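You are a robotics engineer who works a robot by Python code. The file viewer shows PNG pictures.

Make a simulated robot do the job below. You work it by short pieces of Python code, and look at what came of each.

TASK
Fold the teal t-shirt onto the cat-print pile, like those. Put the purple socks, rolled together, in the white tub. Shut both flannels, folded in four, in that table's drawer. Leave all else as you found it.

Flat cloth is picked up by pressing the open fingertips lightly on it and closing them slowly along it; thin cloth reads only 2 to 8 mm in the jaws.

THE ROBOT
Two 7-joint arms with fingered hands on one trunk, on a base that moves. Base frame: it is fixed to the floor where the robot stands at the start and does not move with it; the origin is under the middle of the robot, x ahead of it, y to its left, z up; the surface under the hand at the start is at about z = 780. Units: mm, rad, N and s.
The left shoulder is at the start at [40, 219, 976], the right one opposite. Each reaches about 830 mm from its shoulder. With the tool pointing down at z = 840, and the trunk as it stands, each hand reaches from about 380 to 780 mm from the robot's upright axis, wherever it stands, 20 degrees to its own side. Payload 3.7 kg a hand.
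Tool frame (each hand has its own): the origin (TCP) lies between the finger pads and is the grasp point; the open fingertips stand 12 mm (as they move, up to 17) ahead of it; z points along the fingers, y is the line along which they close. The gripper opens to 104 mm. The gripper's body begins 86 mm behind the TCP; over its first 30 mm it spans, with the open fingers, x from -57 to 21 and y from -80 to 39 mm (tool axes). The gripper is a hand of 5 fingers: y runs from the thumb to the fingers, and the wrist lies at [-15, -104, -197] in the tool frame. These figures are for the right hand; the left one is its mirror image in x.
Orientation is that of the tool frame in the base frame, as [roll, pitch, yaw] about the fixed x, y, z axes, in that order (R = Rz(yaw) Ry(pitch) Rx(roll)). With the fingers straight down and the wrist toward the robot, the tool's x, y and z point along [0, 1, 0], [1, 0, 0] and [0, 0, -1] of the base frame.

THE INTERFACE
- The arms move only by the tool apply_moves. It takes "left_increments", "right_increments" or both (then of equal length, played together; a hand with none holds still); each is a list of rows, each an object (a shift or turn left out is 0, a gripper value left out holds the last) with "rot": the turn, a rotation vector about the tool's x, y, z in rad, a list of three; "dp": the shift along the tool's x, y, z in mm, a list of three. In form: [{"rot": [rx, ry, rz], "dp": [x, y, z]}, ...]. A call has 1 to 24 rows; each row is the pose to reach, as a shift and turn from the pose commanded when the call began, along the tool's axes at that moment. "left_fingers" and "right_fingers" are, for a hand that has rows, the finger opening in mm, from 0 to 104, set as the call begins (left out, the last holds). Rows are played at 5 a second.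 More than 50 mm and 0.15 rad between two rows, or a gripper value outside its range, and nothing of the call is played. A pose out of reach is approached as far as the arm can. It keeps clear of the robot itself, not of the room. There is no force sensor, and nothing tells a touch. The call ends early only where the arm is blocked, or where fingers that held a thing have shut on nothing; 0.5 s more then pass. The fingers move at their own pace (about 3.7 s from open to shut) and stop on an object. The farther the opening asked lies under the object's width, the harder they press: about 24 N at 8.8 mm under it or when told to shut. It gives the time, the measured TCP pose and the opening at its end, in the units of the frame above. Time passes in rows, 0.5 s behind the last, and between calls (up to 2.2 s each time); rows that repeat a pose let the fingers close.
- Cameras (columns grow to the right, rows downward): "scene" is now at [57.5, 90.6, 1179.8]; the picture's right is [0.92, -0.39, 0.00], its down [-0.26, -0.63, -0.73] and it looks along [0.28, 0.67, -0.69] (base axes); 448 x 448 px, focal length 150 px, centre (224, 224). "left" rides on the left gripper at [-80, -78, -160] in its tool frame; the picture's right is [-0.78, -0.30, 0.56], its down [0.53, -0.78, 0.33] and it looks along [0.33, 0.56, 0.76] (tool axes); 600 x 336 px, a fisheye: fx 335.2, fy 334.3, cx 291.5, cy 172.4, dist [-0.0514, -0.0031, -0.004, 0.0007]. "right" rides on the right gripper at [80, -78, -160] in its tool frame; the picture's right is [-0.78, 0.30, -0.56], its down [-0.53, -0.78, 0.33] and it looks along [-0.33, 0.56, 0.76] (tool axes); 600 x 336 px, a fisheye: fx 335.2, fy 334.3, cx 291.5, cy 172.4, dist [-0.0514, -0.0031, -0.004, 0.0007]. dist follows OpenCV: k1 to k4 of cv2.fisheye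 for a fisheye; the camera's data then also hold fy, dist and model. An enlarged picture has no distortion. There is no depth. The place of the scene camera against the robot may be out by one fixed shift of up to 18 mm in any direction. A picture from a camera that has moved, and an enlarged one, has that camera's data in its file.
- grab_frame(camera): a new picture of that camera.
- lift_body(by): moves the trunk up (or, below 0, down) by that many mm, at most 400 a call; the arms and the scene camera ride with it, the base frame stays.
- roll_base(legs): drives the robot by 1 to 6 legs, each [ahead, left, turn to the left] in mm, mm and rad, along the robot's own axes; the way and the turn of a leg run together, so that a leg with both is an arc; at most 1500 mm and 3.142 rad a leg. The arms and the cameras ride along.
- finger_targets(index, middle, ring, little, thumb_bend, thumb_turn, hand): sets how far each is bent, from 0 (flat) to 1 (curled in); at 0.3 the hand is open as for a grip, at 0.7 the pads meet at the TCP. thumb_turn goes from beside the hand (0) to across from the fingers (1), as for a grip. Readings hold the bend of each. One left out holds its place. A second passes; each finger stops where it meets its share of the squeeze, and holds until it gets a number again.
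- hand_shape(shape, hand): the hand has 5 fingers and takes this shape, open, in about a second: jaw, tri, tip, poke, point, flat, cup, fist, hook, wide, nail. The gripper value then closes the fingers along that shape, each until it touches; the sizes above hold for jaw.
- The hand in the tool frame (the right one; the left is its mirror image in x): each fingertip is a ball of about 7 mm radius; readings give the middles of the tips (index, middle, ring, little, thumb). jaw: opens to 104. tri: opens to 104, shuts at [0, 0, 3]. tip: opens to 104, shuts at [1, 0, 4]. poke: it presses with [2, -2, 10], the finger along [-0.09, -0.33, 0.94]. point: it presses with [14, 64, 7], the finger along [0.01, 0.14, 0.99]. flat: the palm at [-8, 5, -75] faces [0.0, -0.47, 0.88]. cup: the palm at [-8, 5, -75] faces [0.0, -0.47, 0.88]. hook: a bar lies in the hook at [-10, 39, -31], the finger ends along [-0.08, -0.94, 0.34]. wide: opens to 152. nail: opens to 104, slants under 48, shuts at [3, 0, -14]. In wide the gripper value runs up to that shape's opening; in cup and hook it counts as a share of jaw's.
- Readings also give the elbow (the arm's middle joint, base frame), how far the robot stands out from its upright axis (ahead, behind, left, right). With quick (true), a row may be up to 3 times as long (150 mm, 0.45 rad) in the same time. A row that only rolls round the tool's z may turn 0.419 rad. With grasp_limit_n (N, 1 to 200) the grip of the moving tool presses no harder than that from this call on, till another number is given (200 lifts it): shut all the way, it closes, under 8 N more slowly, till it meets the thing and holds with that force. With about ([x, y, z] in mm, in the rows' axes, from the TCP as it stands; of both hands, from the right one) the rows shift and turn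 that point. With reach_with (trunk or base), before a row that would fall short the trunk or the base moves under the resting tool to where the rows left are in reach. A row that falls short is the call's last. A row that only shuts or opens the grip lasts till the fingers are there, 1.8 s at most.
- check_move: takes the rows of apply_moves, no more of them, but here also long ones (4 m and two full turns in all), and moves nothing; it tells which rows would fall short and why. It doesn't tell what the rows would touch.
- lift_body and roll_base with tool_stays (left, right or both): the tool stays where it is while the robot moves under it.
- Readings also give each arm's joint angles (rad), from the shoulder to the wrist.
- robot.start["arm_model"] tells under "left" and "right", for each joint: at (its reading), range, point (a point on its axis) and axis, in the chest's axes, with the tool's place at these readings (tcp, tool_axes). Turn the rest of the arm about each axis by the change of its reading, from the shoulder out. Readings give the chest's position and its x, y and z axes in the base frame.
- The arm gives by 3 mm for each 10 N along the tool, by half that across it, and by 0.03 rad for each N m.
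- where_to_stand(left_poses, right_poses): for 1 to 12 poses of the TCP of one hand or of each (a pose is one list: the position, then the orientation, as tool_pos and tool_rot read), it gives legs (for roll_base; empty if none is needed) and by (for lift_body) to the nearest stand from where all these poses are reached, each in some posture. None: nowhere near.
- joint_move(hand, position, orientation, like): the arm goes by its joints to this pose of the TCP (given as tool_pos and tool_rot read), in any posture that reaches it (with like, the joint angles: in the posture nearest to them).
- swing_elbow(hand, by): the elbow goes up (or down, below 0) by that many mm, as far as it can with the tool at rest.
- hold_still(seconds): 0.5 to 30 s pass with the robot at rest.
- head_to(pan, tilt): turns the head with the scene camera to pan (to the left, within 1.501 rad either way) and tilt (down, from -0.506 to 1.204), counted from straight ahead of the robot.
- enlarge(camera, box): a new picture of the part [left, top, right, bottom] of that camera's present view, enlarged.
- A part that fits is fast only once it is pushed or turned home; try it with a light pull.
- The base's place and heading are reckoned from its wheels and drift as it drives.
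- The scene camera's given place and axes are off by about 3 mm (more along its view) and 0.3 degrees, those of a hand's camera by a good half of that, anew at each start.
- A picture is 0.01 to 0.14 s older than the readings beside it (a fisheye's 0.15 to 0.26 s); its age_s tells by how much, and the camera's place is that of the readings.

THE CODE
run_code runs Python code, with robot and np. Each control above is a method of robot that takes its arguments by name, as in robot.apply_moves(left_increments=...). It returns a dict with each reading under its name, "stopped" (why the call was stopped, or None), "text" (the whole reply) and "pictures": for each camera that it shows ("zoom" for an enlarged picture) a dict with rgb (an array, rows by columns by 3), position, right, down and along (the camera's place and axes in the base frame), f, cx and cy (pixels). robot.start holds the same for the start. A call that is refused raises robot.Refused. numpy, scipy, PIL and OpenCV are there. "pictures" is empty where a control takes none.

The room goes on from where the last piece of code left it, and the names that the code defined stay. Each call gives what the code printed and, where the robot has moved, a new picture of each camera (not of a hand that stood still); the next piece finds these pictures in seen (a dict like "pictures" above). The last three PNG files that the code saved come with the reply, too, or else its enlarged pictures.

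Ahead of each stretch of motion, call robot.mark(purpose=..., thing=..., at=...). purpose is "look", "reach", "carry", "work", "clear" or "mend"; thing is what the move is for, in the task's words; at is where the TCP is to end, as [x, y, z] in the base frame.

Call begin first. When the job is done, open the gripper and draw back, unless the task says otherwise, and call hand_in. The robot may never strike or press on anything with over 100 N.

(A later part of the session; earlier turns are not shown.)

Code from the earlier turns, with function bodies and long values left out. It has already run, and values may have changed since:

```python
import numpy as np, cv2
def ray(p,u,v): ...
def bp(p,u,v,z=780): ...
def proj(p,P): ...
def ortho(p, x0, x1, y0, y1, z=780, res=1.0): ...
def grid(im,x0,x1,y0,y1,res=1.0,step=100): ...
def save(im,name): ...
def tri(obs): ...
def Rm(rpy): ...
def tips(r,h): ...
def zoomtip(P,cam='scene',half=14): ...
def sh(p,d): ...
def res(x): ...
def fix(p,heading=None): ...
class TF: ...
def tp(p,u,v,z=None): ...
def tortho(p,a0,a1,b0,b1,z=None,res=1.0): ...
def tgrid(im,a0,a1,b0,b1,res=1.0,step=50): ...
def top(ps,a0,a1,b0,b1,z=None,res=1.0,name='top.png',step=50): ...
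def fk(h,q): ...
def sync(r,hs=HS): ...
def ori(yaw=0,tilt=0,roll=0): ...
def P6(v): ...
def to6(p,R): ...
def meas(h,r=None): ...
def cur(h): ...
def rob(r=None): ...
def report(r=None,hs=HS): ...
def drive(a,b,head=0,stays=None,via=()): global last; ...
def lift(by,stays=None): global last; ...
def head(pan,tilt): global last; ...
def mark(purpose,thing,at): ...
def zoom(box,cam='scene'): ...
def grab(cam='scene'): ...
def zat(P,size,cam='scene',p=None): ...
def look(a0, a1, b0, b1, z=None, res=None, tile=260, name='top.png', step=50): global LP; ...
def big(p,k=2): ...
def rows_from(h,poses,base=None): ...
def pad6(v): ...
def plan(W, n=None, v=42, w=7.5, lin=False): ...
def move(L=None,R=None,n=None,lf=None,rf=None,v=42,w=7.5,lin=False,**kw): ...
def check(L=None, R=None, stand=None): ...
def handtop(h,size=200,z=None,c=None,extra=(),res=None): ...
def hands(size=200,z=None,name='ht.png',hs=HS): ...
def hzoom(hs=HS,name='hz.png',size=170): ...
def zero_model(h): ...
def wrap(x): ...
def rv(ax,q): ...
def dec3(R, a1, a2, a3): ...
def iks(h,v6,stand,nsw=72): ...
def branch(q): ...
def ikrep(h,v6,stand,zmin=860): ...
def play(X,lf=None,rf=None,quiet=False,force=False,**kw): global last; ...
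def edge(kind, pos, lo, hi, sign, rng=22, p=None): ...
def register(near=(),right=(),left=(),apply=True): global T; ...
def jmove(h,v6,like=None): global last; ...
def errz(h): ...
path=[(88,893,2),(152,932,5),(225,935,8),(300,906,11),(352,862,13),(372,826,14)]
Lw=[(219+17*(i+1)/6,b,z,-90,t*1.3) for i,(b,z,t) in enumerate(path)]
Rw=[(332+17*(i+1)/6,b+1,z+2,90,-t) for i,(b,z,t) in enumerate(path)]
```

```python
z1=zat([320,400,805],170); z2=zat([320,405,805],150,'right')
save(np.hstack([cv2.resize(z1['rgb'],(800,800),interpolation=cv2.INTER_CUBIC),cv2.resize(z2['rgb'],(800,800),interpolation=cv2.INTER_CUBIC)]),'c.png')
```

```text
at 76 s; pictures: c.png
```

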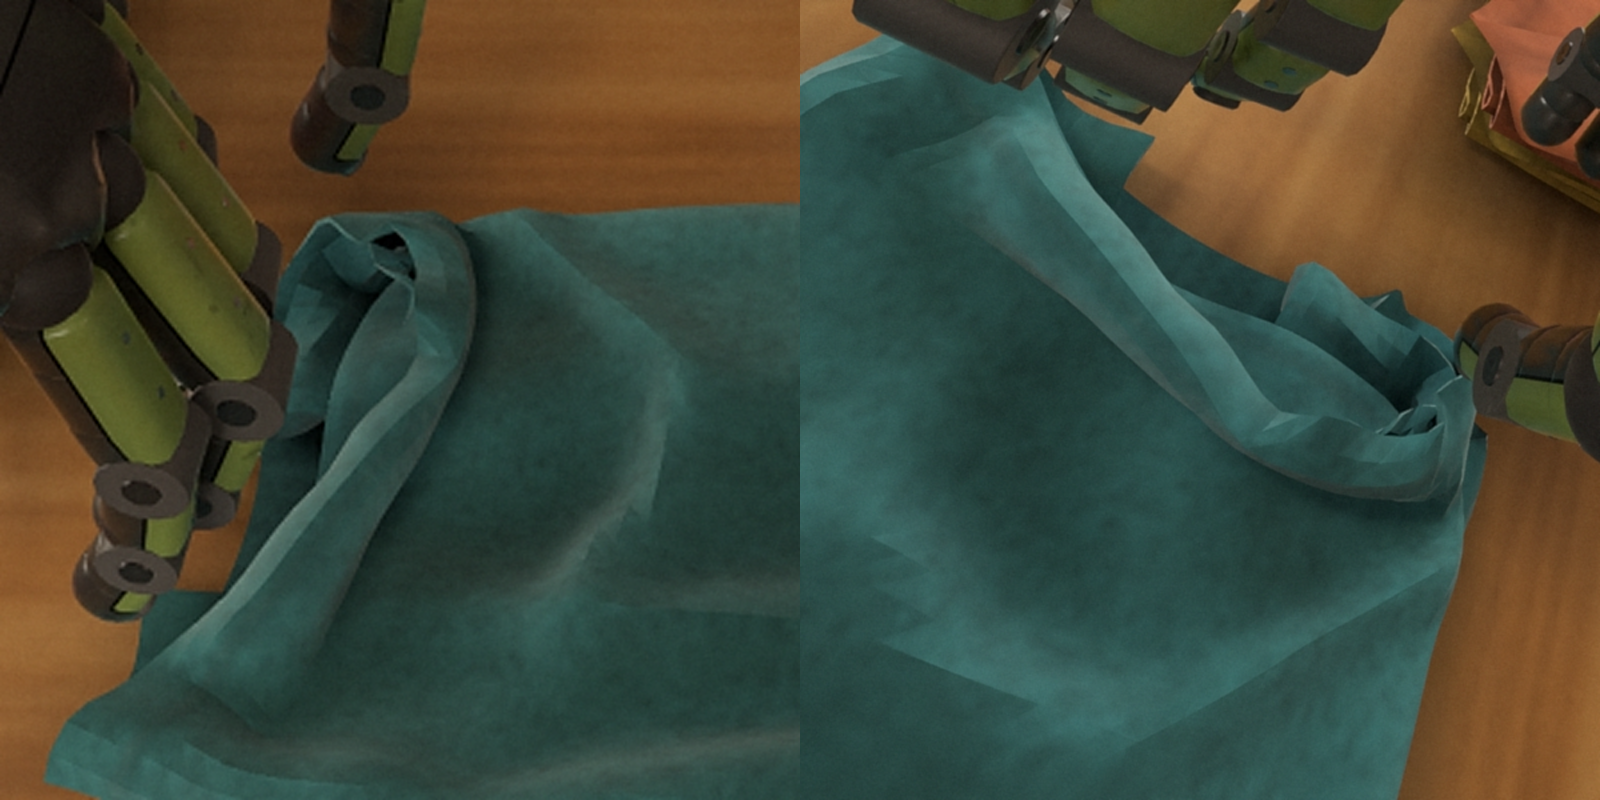

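```python
mark('work','teal t-shirt',(338,455,804))
move(L=[(240,440,862,-90,-6),(300,415,855,-90,-12),(338,392,830,-90,-15),(338,392,807,-90,-15)],
     R=[(345,340,858,90,8),(338,272,835,90,6),(337,270,812,90,6),(337,270,799,90,6)],n=[3,3,2,3],rf=14)
hzoom(size=200)
```

```text
t 79.3 stopped None robot [-186.9  263.2   -0.1 1025.1]
  left meas [337.1 393.3 807.5 -90.  -15.   -0.2] err [-0.9  1.3  0.5 -0.   0.  -0.2] w 37.7 elbow [130. 634. 998.]
     q [1.459, 0.56, -1.381, 1.358, 1.723, -1.407, -0.796] bend [0.55, 0.56, 0.55, 0.55, 0.56, 1.0]
     tips [[330.7, 368.6, 797.0], [348.0, 368.9, 797.3], [364.4, 367.9, 800.3], [380.1, 361.9, 812.2], [337.4, 420.3, 810.5]]
  right meas [339.1 270.  801.4  89.7   5.9  -0.4] err [ 2.1 -0.   2.4 -0.3 -0.1 -0.4] w 15.2 elbow [147. -67. 988.]
     q [1.438, 0.421, -1.475, 1.304, 1.97, -1.019, -0.843] bend [0.65, 0.65, 0.64, 0.64, 0.64, 1.0]
     tips [[331.7, 284.2, 799.1], [349.2, 284.3, 798.7], [365.9, 284.7, 803.5], [382.2, 285.4, 815.7], [338.7, 256.7, 797.1]]
at 79 s; pictures: scene, right, left, hz.png
```

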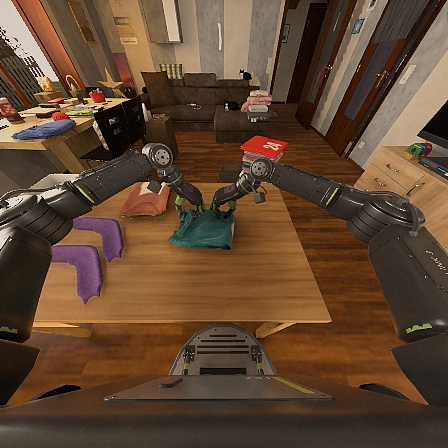

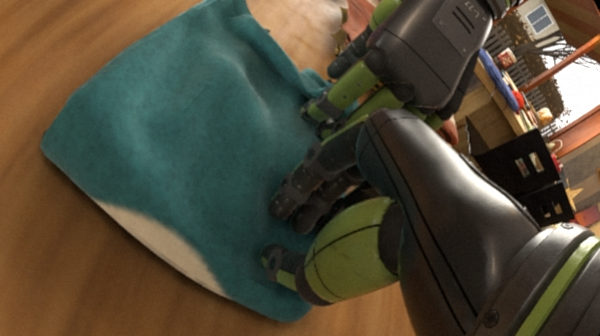

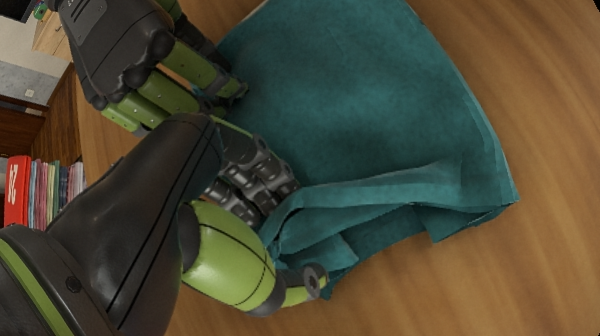

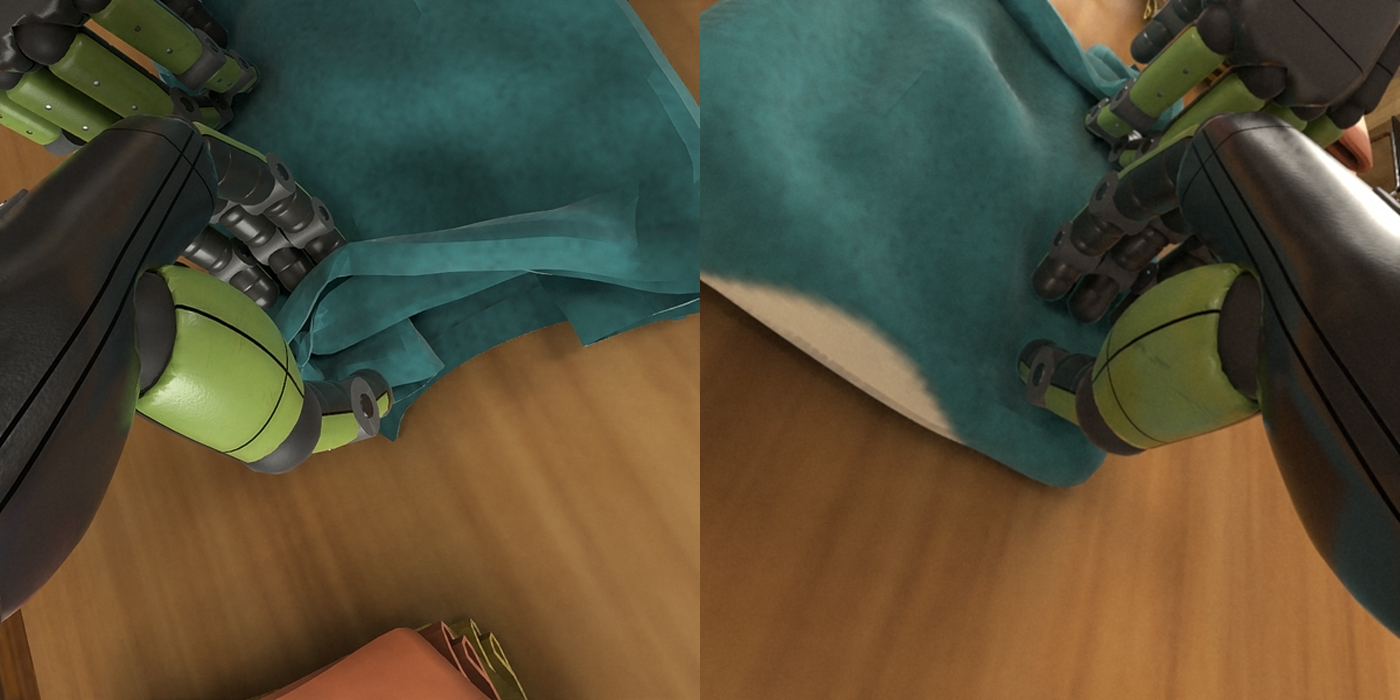

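```python
move(L=[(338,425,805,-90,-15),(338,460,803,-90,-15),(334,468,850,-90,-12)],n=[4,4,3])
z1=zat([310,400,805],200); z2=zat([320,405,805],170,'left')
save(np.hstack([cv2.resize(z1['rgb'],(800,800),interpolation=cv2.INTER_CUBIC),cv2.resize(z2['rgb'],(800,800),interpolation=cv2.INTER_CUBIC)]),'c.png')
```

```text
t 82.0 stopped None robot [-187.   263.2   -0.1 1026.7]
  left meas [333.2 469.1 849.5 -90.  -12.    0.3] err [-0.8  1.1 -0.5 -0.  -0.   0.3] w 37.5 elbow [ 100.  681. 1012.]
     q [1.487, 0.735, -1.304, 1.375, 1.813, -1.499, -0.93] bend [0.56, 0.55, 0.55, 0.55, 0.56, 1.0]
     tips [[326.8, 443.9, 840.2], [344.1, 444.2, 840.7], [360.5, 443.3, 843.9], [376.1, 437.9, 856.2], [333.6, 496.3, 851.1]]
at 82 s; pictures: scene, left, c.png
```

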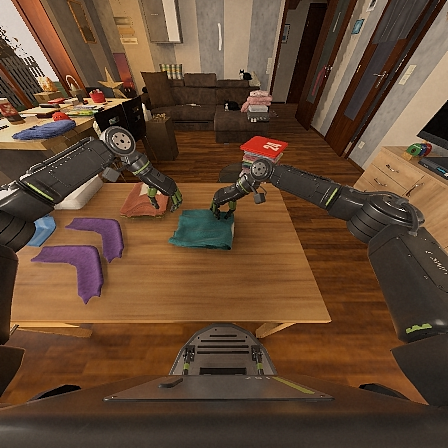

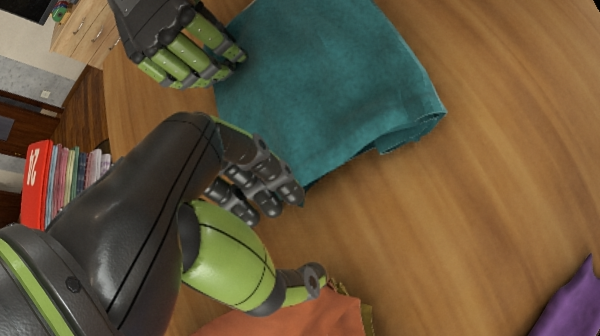

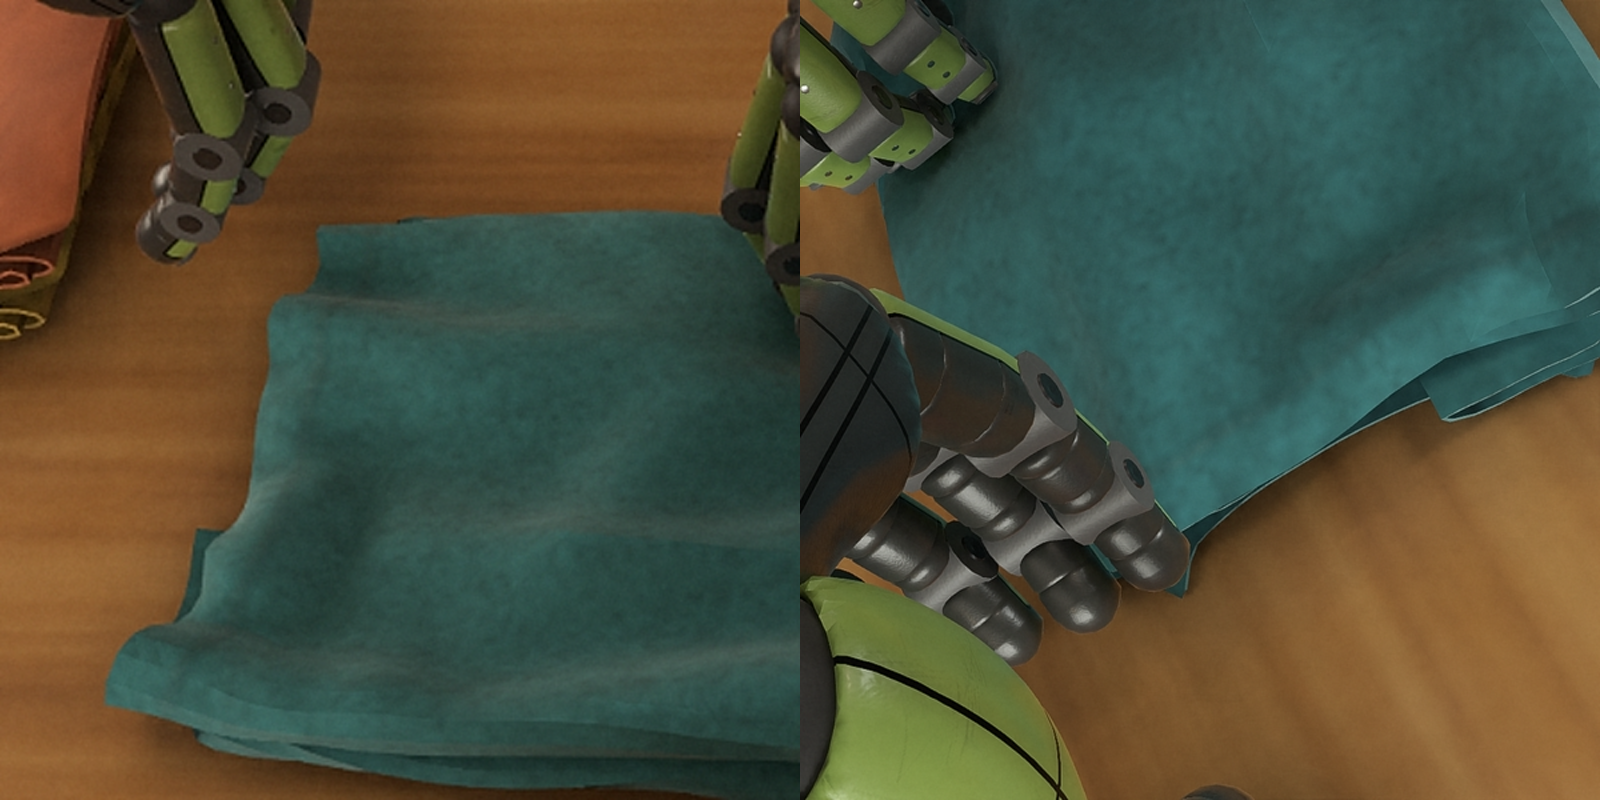

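```python
look(150,600,150,750,z=800)
for st in[(-187,263,0,1027),(-187,263,20,1027),(-187,263,20,1100),(-187,263,30,1100),(-200,263,35,1100)]:
    print(st)
    for yl,yr,tl in[(60,115,20),(60,115,0)]:
        ikrep('left',(228,258,803,yl,tl),st); ikrep('right',(345,250,803,yr,tl),st)
print('place')
for st in[(-170,595,0,1027),(-170,595,0,1100)]:
    for a_,z_,tl in[(360,1050,0),(530,850,10)]:
        ikrep('left',(a_,655,z_,-30,tl),st); ikrep('right',(a_,535,z_,25,tl),st)
```

```text
(-187, 263, 0, 1027)
left [228, 258, 803, 60, 20] D=460  | N+ m=0.09 q=[1.9, -0.3, -2.1, 1.6, -1.6, 1.9, -0.4] | N- m=0.09 q=[1.9, -0.3, -2.1, 1.6, 1.6, -1.9, 2.8]
right [345, 250, 803, 115, 20] D=584  | N+ m=0.61 q=[1.6, 0.2, -1.9, 0.7, -0.3, 1.4, 1.4] | N- m=0.50 q=[1.4, 0.2, -1.4, 0.7, 2.4, -1.5, -1.6]
left [228, 258, 803, 60, 0] D=436  | N+ m=0.32 q=[1.9, -0.1, -2.0, 1.7, -1.5, 1.6, -0.4] | N- m=0.30 q=[1.9, -0.1, -2.0, 1.7, 1.6, -1.6, 2.7]
right [345, 250, 803, 115, 0] D=563  | N+ m=0.63 q=[1.5, 0.2, -1.6, 0.9, -0.9, 1.4, 1.7] | N- m=0.63 q=[1.5, 0.2, -1.6, 0.9, 2.2, -1.4, -1.4]
(-187, 263, 20, 1027)
left [228, 258, 803, 60, 20] D=511 
right [345, 250, 803, 115, 20] D=509  | N+ m=0.82 q=[1.5, 0.9, -1.7, 1.3, -0.5, 1.2, 1.6] | N- m=0.64 q=[1.1, 0.9, -1.1, 1.3, 2.2, -1.4, -1.4] | F+ m=0.02 q=[-1.1, 2.5, 0.4, 1.3, 0.3, 1.1, 1.0] | F- m=0.02 q=[-1.1, 2.5, 0.4, 1.3, -2.8, -1.1, -2.1]
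left [228, 258, 803, 60, 0] D=493  | N+ m=0.04 q=[1.6, -0.4, -1.7, 1.4, -1.9, 1.9, -0.7] | N- m=0.04 q=[1.6, -0.4, -1.7, 1.4, 1.2, -1.9, 2.4]
right [345, 250, 803, 115, 0] D=486  | N+ m=0.81 q=[1.6, 0.8, -1.7, 1.4, -1.0, 1.2, 1.9] | N- m=0.75 q=[1.5, 0.8, -1.5, 1.4, 2.1, -1.2, -1.2] | F+ m=0.05 q=[-1.1, 2.5, 0.7, 1.4, -0.3, 0.9, 1.6] | F- m=0.04 q=[-1.1, 2.5, 0.7, 1.4, 2.8, -0.9, -1.6]
(-187, 263, 20, 1100)
left [228, 258, 803, 60, 20] D=526 
right [345, 250, 803, 115, 20] D=525  | N+ m=0.86 q=[1.4, 0.8, -1.7, 1.2, -0.5, 1.1, 1.4] | N- m=0.67 q=[1.0, 0.8, -1.1, 1.2, 2.2, -1.3, -1.5]
left [228, 258, 803, 60, 0] D=503  | N+ m=0.05 q=[1.3, -0.4, -1.7, 1.3, -2.2, 2.0, -0.8] | N- m=0.05 q=[1.3, -0.4, -1.7, 1.3, 0.9, -2.0, 2.3]
right [345, 250, 803, 115, 0] D=495  | N+ m=0.90 q=[1.4, 0.8, -1.7, 1.4, -1.0, 1.1, 1.8] | N- m=0.81 q=[1.3, 0.8, -1.5, 1.4, 2.1, -1.2, -1.3]
(-187, 263, 30, 1100)
left [228, 258, 803, 60, 20] D=546 
right [345, 250, 803, 115, 20] D=493  | N+ m=0.90 q=[1.2, 1.1, -1.5, 1.4, -0.6, 1.1, 1.5] | N- m=0.69 q=[0.7, 1.0, -0.7, 1.4, 2.1, -1.3, -1.4] | F+ m=0.00 q=[-1.1, 2.5, -0.0, 1.4, 0.7, 1.2, 0.6] | F- m=0.00 q=[-1.1, 2.5, -0.0, 1.4, -2.4, -1.2, -2.5]
left [228, 258, 803, 60, 0] D=526 
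right [345, 250, 803, 115, 0] D=461  | N+ m=0.95 q=[1.4, 1.1, -1.6, 1.6, -1.0, 1.1, 1.9] | N- m=0.83 q=[1.1, 1.1, -1.3, 1.6, 2.0, -1.2, -1.2] | F+ m=0.12 q=[-1.0, 2.4, 0.3, 1.6, 0.0, 0.7, 1.2] | F- m=0.03 q=[-1.1, 2.3, 0.5, 1.6, 2.8, -0.8, -1.7]
(-200, 263, 35, 1100)
left [228, 258, 803, 60, 20] D=564 
right [345, 250, 803, 115, 20] D=491  | N+ m=0.91 q=[1.2, 1.2, -1.5, 1.4, -0.6, 1.1, 1.4] | N- m=0.68 q=[0.6, 1.1, -0.6, 1.4, 2.2, -1.3, -1.5] | F+ m=0.05 q=[-1.1, 2.4, -0.0, 1.4, 0.6, 1.1, 0.7] | F- m=0.05 q=[-1.1, 2.4, -0.0, 1.4, -2.5, -1.1, -2.5]
left [228, 258, 803, 60, 0] D=548 
right [345, 250, 803, 115, 0] D=458  | N+ m=0.92 q=[1.3, 1.2, -1.5, 1.6, -1.1, 1.1, 1.9] | N- m=0.85 q=[1.1, 1.2, -1.3, 1.6, 2.0, -1.1, -1.2] | F+ m=0.19 q=[-1.0, 2.4, 0.1, 1.6, 0.1, 0.7, 1.1] | F- m=0.10 q=[-1.1, 2.1, 0.5, 1.6, 2.8, -0.8, -1.7]
place
left [360, 655, 1050, -30, 0] D=471  | N+ m=0.39 q=[1.9, 0.5, -1.4, 1.5, -1.6, 1.4, -2.6] | N- m=0.81 q=[2.1, 0.5, -1.7, 1.5, 1.8, -1.2, 0.5]
right [360, 535, 1050, 25, 0] D=469  | N+ m=0.50 q=[2.0, 0.5, -1.5, 1.5, -1.6, 1.4, -2.5] | N- m=0.77 q=[2.2, 0.5, -1.8, 1.5, 1.7, -1.2, 0.6]
left [530, 655, 850, -30, 10] D=554  | N+ m=0.12 q=[1.1, -0.0, -0.2, 1.0, -2.7, 1.3, 2.9] | N- m=0.74 q=[1.6, 0.3, -1.6, 1.0, 1.4, -0.8, 0.2]
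right [530, 535, 850, 25, 10] D=549  | N+ m=0.28 q=[1.7, 0.3, -1.9, 1.0, -1.6, 0.6, -2.7] | N- m=0.73 q=[1.6, 0.3, -1.6, 1.0, 1.3, -0.8, 0.4]
left [360, 655, 1050, -30, 0] D=442  | N+ m=0.48 q=[1.9, 0.6, -1.6, 1.7, -1.6, 1.2, -2.5] | N- m=0.85 q=[1.9, 0.6, -1.6, 1.7, 1.5, -1.2, 0.6]
right [360, 535, 1050, 25, 0] D=440  | N+ m=0.61 q=[2.1, 0.5, -1.8, 1.7, -1.6, 1.1, -2.4] | N- m=0.86 q=[2.0, 0.5, -1.7, 1.7, 1.5, -1.2, 0.7]
left [530, 655, 850, -30, 10] D=559  | N+ m=0.14 q=[1.0, -0.0, -0.2, 1.0, -2.7, 1.1, 2.8] | N- m=0.73 q=[1.4, 0.3, -1.6, 1.0, 1.4, -0.6, 0.2]
right [530, 535, 850, 25, 10] D=554  | N+ m=0.36 q=[1.7, 0.3, -2.1, 1.0, -1.6, 0.4, -2.6] | N- m=0.72 q=[1.4, 0.3, -1.6, 1.0, 1.2, -0.7, 0.4]
at 82 s; pictures: top.png
```

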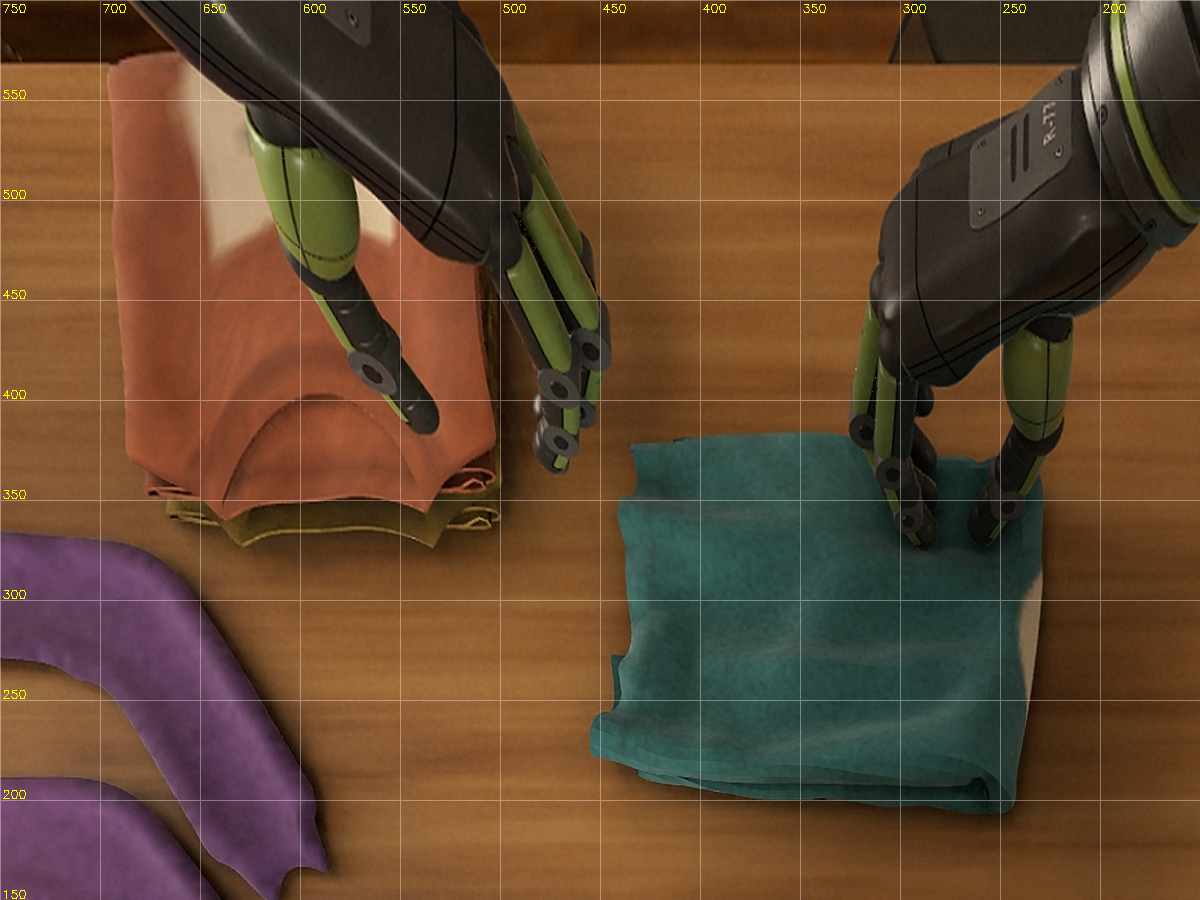

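```python
mark('reach','teal t-shirt',(287,335,798))
move(L=[(320,490,872,-70,-4),(290,520,880,-45,5),(285,520,880,-35,10),(285,520,880,-35,10)],R=[(335,272,832,90,6),(300,320,838,87,4),(287,335,822,85,3),(287,335,798,85,3)],n=[3,4,4,4],rf=80)
hzoom(hs=('right',),size=260)
```

```text
t 85.8 stopped None robot [-187.   263.2   -0.1 1026.8]
  left meas [284.5 521.2 879.7 -35.1  10.2   0.1] err [-0.5  1.2 -0.3 -0.1  0.2  0.1] w 37.5 elbow [ -53.  786. 1015.]
     q [1.37, 1.326, -1.239, 2.047, 1.491, -0.895, 0.129] bend [0.56, 0.55, 0.55, 0.55, 0.56, 1.0]
     tips [[302.8, 500.6, 880.6], [312.3, 515.0, 880.9], [321.5, 528.6, 884.1], [330.8, 541.2, 897.5], [263.6, 536.3, 870.9]]
  right meas [288.3 335.4 799.9  85.2   2.5  -0.2] err [ 1.3  0.4  1.9  0.2 -0.5 -0.2] w 81.0 elbow [ 157.  -41. 1006.]
     q [1.501, 0.333, -1.581, 1.496, 1.768, -0.883, -0.421] bend [0.39, 0.39, 0.4, 0.42, 0.39, 0.99]
     tips [[286.7, 382.9, 798.2], [302.9, 383.0, 797.7], [318.6, 380.4, 801.7], [334.2, 376.0, 815.0], [284.9, 287.2, 794.6]]
at 86 s; pictures: scene, right, left, hz.png
```

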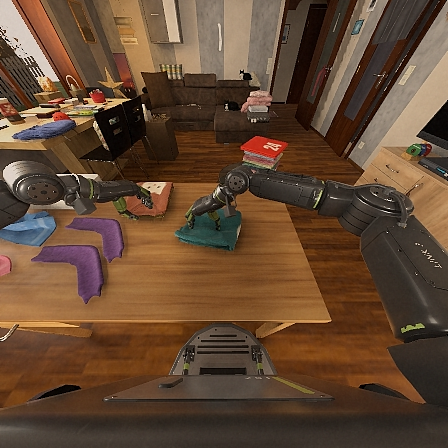

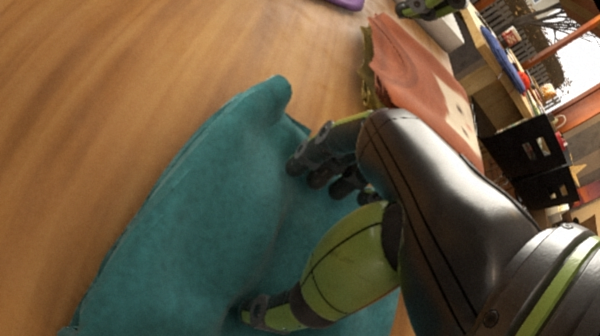

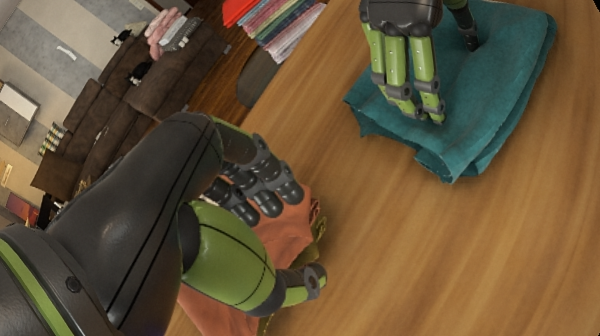

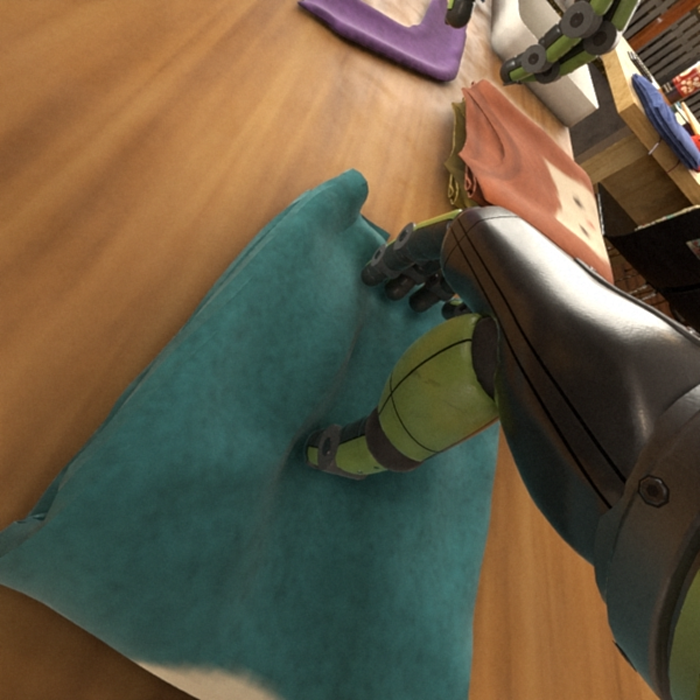

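```python
g1=look(150,500,150,550,z=800,res=0.6,name=None); g2=top([grab('left')],150,500,150,550,z=800,res=0.6,name=None)
save(np.hstack([g1,g2]),'top.png')
```

```text
at 86 s; pictures: top.png
```

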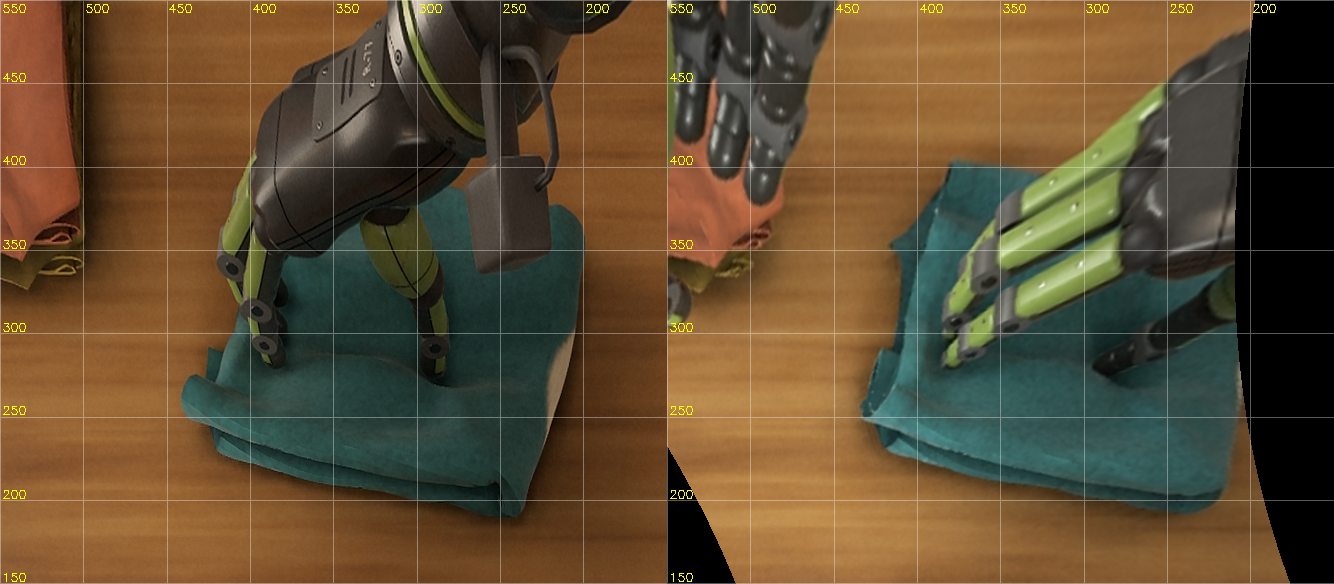

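```python
mark('work','teal t-shirt',(418,305,798))
move(R=[(290,335,798,82,3),(355,322,798,45,3),(415,306,798,10,3),(418,305,798,7,3)],n=[2,7,7,2])
g1=look(230,580,150,550,z=800,res=0.6,name=None); g2=top([grab('right')],230,580,150,550,z=800,res=0.6,name=None)
save(np.hstack([g1,g2]),'top.png')
```

```text
t 89.9 stopped None robot [-186.9  263.2   -0.1 1027.2]
  right meas [419.2 305.1 800.4   7.1   3.   -0.2] err [ 1.2  0.1  2.4  0.1  0.  -0.2] w 76.6 elbow [ 168.   21. 1043.]
     q [1.634, 0.134, -1.785, 1.295, 1.019, -1.082, 1.248] bend [0.42, 0.42, 0.46, 0.47, 0.4, 0.99]
     tips [[460.8, 316.1, 797.6], [463.3, 299.7, 798.4], [462.1, 283.5, 802.5], [461.8, 268.2, 813.4], [372.1, 298.0, 795.1]]
at 90 s; pictures: scene, right, top.png
```

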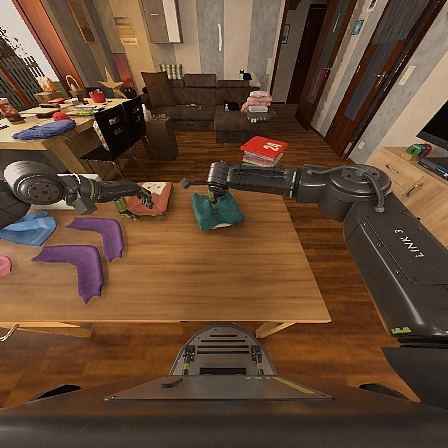

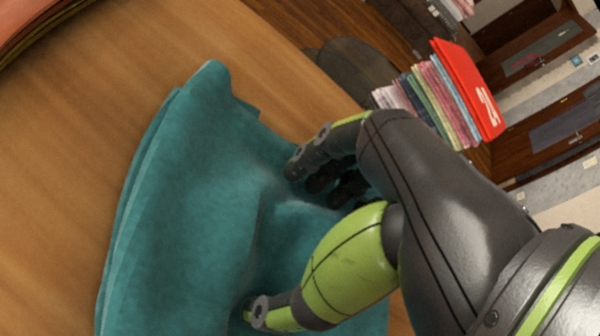

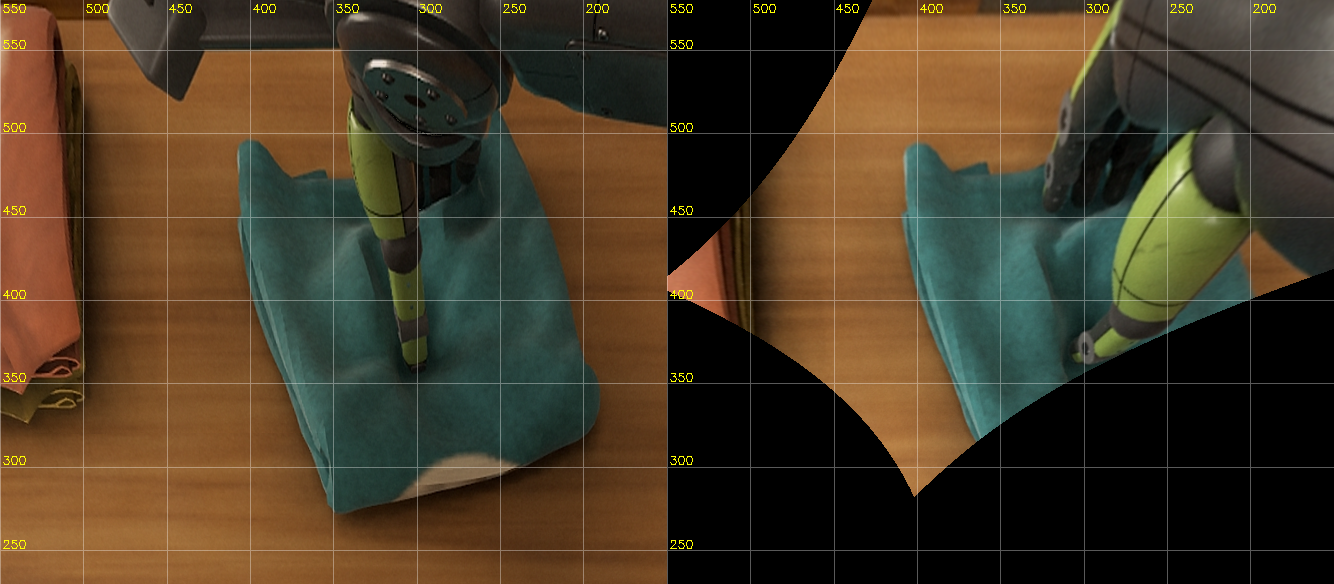

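```python
def u2(deg): return np.array([np.cos(np.radians(deg)),np.sin(np.radians(deg))])
FC=np.array([293,272.]); FY=18
def foldpose(h,along,z,tilt=12,lat=55,back=0,c=None,yaw=None,splay=24,roll=9):
    c=FC if c is None else np.array(c,float); yaw=FY if yaw is None else yaw
    s=1 if h=='left' else -1; y=yaw-s*splay
    p=c+u2(yaw)*along+u2(yaw+90)*s*lat-u2(y)*back
    return (p[0],p[1],z,y,tilt,-s*roll)
Lp=foldpose('left',27,842,back=17); Rp=foldpose('right',27,842,back=17); print(np.round(Lp),np.round(Rp))
check(L=[(285,450,870,-20,10,-5),Lp,foldpose('left',27,800,back=17),foldpose('left',27,800),foldpose('left',90,1020,tilt=0,yaw=0)],R=[(400,280,850,15,5,0),Rp,foldpose('right',27,800,back=17),foldpose('right',27,800),foldpose('right',90,1020,tilt=0,yaw=0)])
mark('reach','teal t-shirt',Rp)
move(R=[(418,305,838,7,3)],n=[2],quiet=True)
move(L=[(288,470,875,-22,11,-4),Lp],R=[(350,235,850,32,9,6),Rp],n=[4,5],lf=36,rf=36)
hands(z=795,size=240)
look(230,580,150,550,z=795,res=0.6)
```

```text
[285. 334. 842.  -6.  12.  -9.] [323. 217. 842.  42.  12.   9.]
every row is in reach
left fingertips at the last pose, as now bent (base frame): [[785.0, 258.0, 1017.0], [786.0, 275.0, 1014.0], [787.0, 293.0, 1016.0], [790.0, 309.0, 1026.0], [732.0, 267.0, 1017.0]]
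right fingertips at the last pose, as now bent (base frame): [[825.0, 199.0, 1016.0], [837.0, 187.0, 1014.0], [846.0, 173.0, 1016.0], [857.0, 161.0, 1024.0], [766.0, 130.0, 1016.0]]
t 94.1 stopped None robot [-187.   263.2   -0.1 1026.4]
  left meas [284.5 335.  842.2  -6.1  12.   -8.9] err [-0.3  0.5  0.2 -0.1  0.   0.1] w 36.1 elbow [ 94. 680. 969.]
     q [1.318, 0.737, -1.354, 2.224, 0.642, -1.382, 1.405] bend [0.56, 0.56, 0.56, 0.56, 0.56, 1.0]
     tips [[308.4, 326.3, 844.2], [311.8, 342.5, 841.8], [313.8, 359.3, 843.4], [314.8, 376.5, 854.3], [260.5, 337.3, 834.5]]
  right meas [323.8 217.  841.6  42.   12.1   9. ] err [ 0.8  0.3 -0.4 -0.   0.1 -0. ] w 37.3 elbow [  94. -161. 1041.]
     q [1.641, 0.764, -1.719, 1.861, 1.328, -0.616, 0.543] bend [0.57, 0.56, 0.57, 0.56, 0.55, 1.0]
     tips [[337.9, 238.2, 843.9], [349.5, 226.7, 840.7], [360.4, 214.5, 843.2], [372.7, 202.0, 853.1], [304.8, 201.3, 833.1]]
at 94 s; pictures: scene, right, left, ht.png, top.png
```

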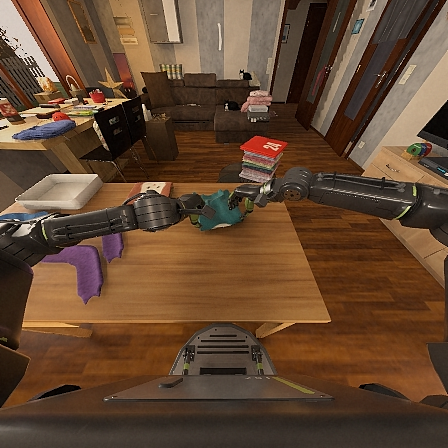

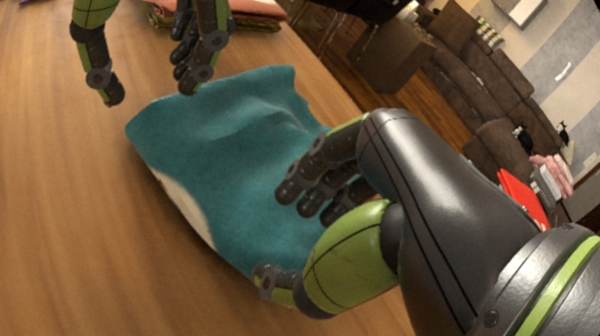

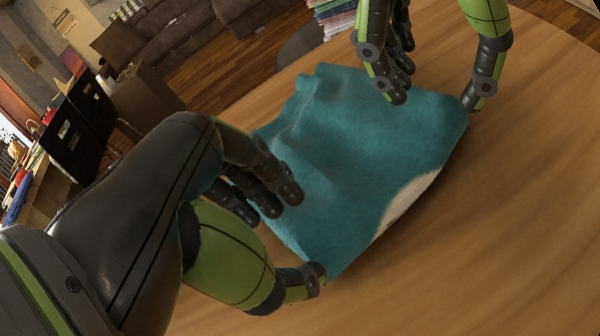

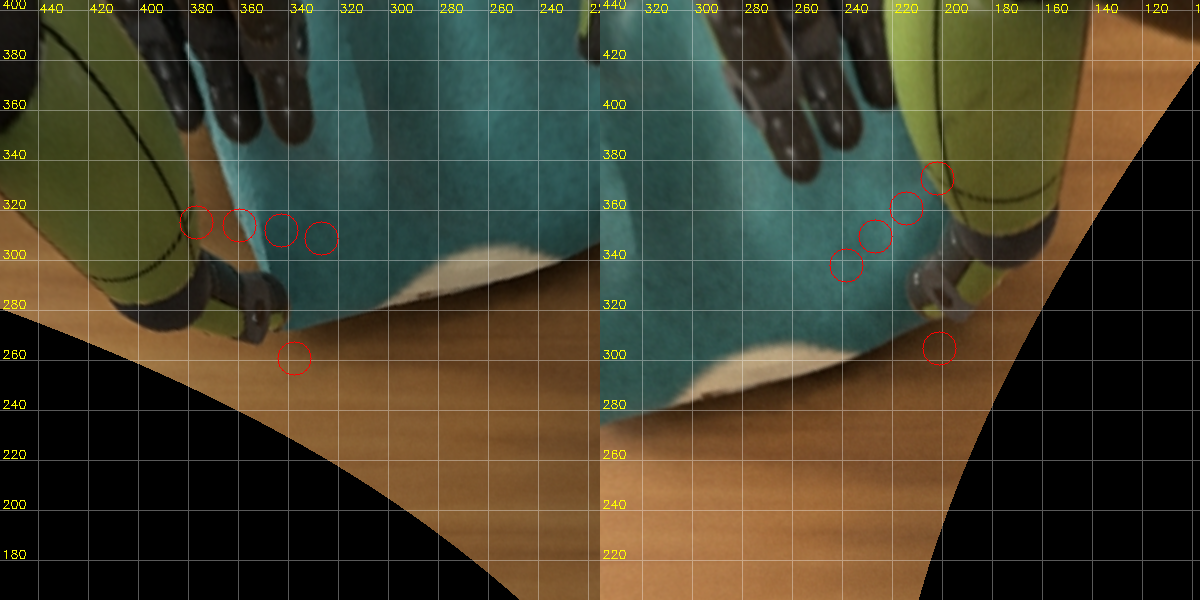

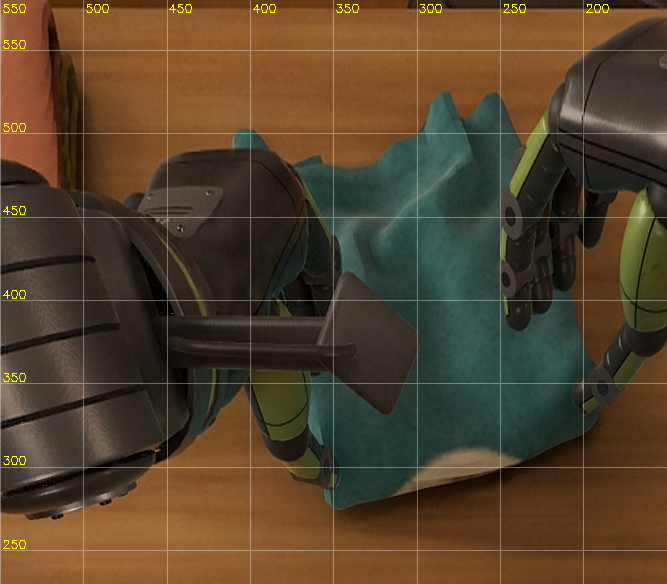

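```python
Lg=foldpose('left',27,792.5,back=17,lat=46); Rg=foldpose('right',28,796.5,back=17,lat=54)
up=lambda p,d:(p[0],p[1],p[2]+d)+tuple(p[3:])
move(L=[up(Lg,16),Lg],R=[up(Rg,16),Rg],n=[2,3])
hzoom(size=220)
```

```text
t 95.5 stopped None robot [-187.   263.2   -0.1 1025.7]
  left meas [286.6 326.  795.   -6.2  12.   -9. ] err [-1.   0.1  2.5 -0.2  0.  -0. ] w 36.3 elbow [ 92. 674. 940.]
     q [1.213, 0.707, -1.408, 2.176, 0.499, -1.326, 1.431] bend [0.56, 0.56, 0.56, 0.56, 0.56, 1.0]
     tips [[310.5, 317.3, 797.0], [313.9, 333.5, 794.6], [315.9, 350.3, 796.1], [317.0, 367.5, 807.0], [262.6, 328.3, 787.3]]
  right meas [325.2 218.1 798.   42.   12.4   8.9] err [ 1.5  0.2  1.5 -0.   0.4 -0.1] w 37.5 elbow [  98. -157. 1021.]
     q [1.566, 0.747, -1.766, 1.833, 1.215, -0.536, 0.585] bend [0.57, 0.56, 0.56, 0.56, 0.55, 1.0]
     tips [[339.3, 239.3, 800.4], [350.9, 227.8, 797.2], [362.8, 215.2, 798.5], [374.0, 203.0, 809.7], [306.2, 202.4, 789.4]]
at 96 s; pictures: scene, right, left, hz.png
```

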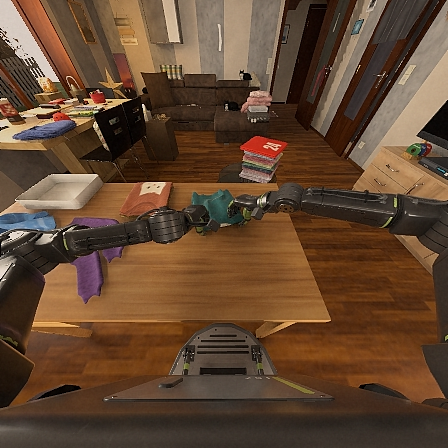

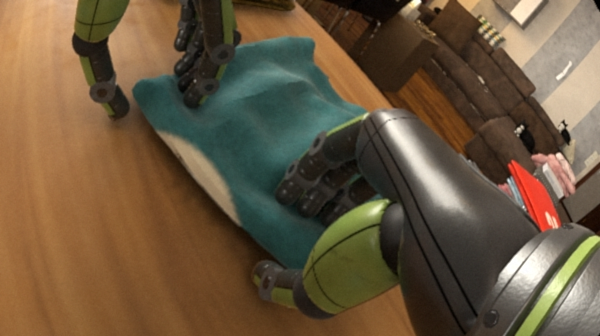

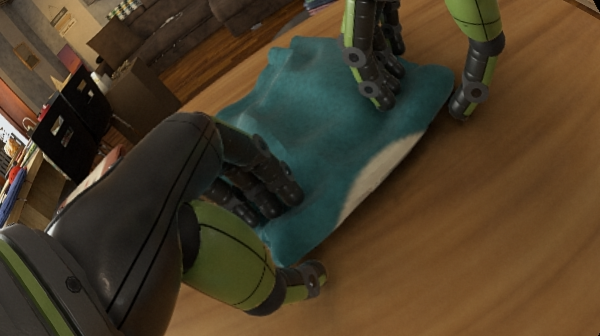

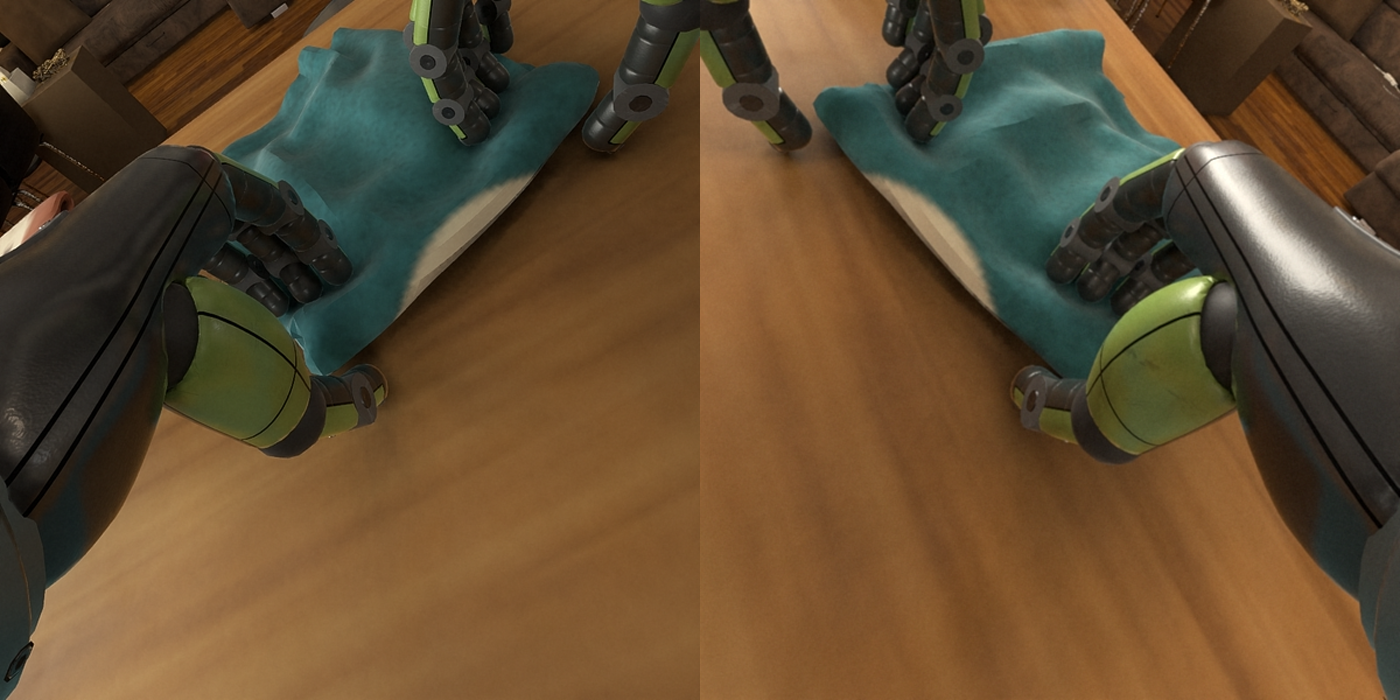

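```python
Lg2=foldpose('left',27,793,back=5,lat=46); Rg2=foldpose('right',28,796.5,back=5,lat=54)
move(L=[Lg2,Lg2],R=[Rg2,Rg2],n=[6,2],lin=True,lf=0,rf=0,grasp_limit_n=16)
hzoom(size=220)
```

```text
t 97.7 stopped None robot [-187.   263.2   -0.1 1025.7]
  left meas [299.1 324.7 795.6  -6.1  12.3  -9. ] err [-0.4  0.1  2.6 -0.1  0.3 -0. ] w 0.0 elbow [ 94. 671. 941.]
     q [1.218, 0.695, -1.403, 2.135, 0.504, -1.302, 1.412] bend [0.68, 0.7, 0.72, 0.72, 0.67, 1.0]
     tips [[304.6, 319.2, 792.4], [308.1, 333.7, 792.1], [302.6, 352.0, 791.5], [304.5, 368.2, 801.5], [286.6, 324.7, 789.8]]
  right meas [334.7 227.4 801.   42.1  12.7   8.8] err [ 2.1  1.4  4.5  0.1  0.7 -0.2] w 0.7 elbow [ 105. -148. 1021.]
     q [1.566, 0.71, -1.758, 1.791, 1.232, -0.534, 0.571] bend [0.69, 0.68, 0.7, 0.72, 0.68, 1.0]
     tips [[333.8, 237.0, 798.9], [348.7, 226.3, 797.5], [358.0, 211.1, 796.9], [364.6, 195.9, 806.5], [325.5, 221.0, 794.4]]
at 98 s; pictures: scene, right, left, hz.png
```

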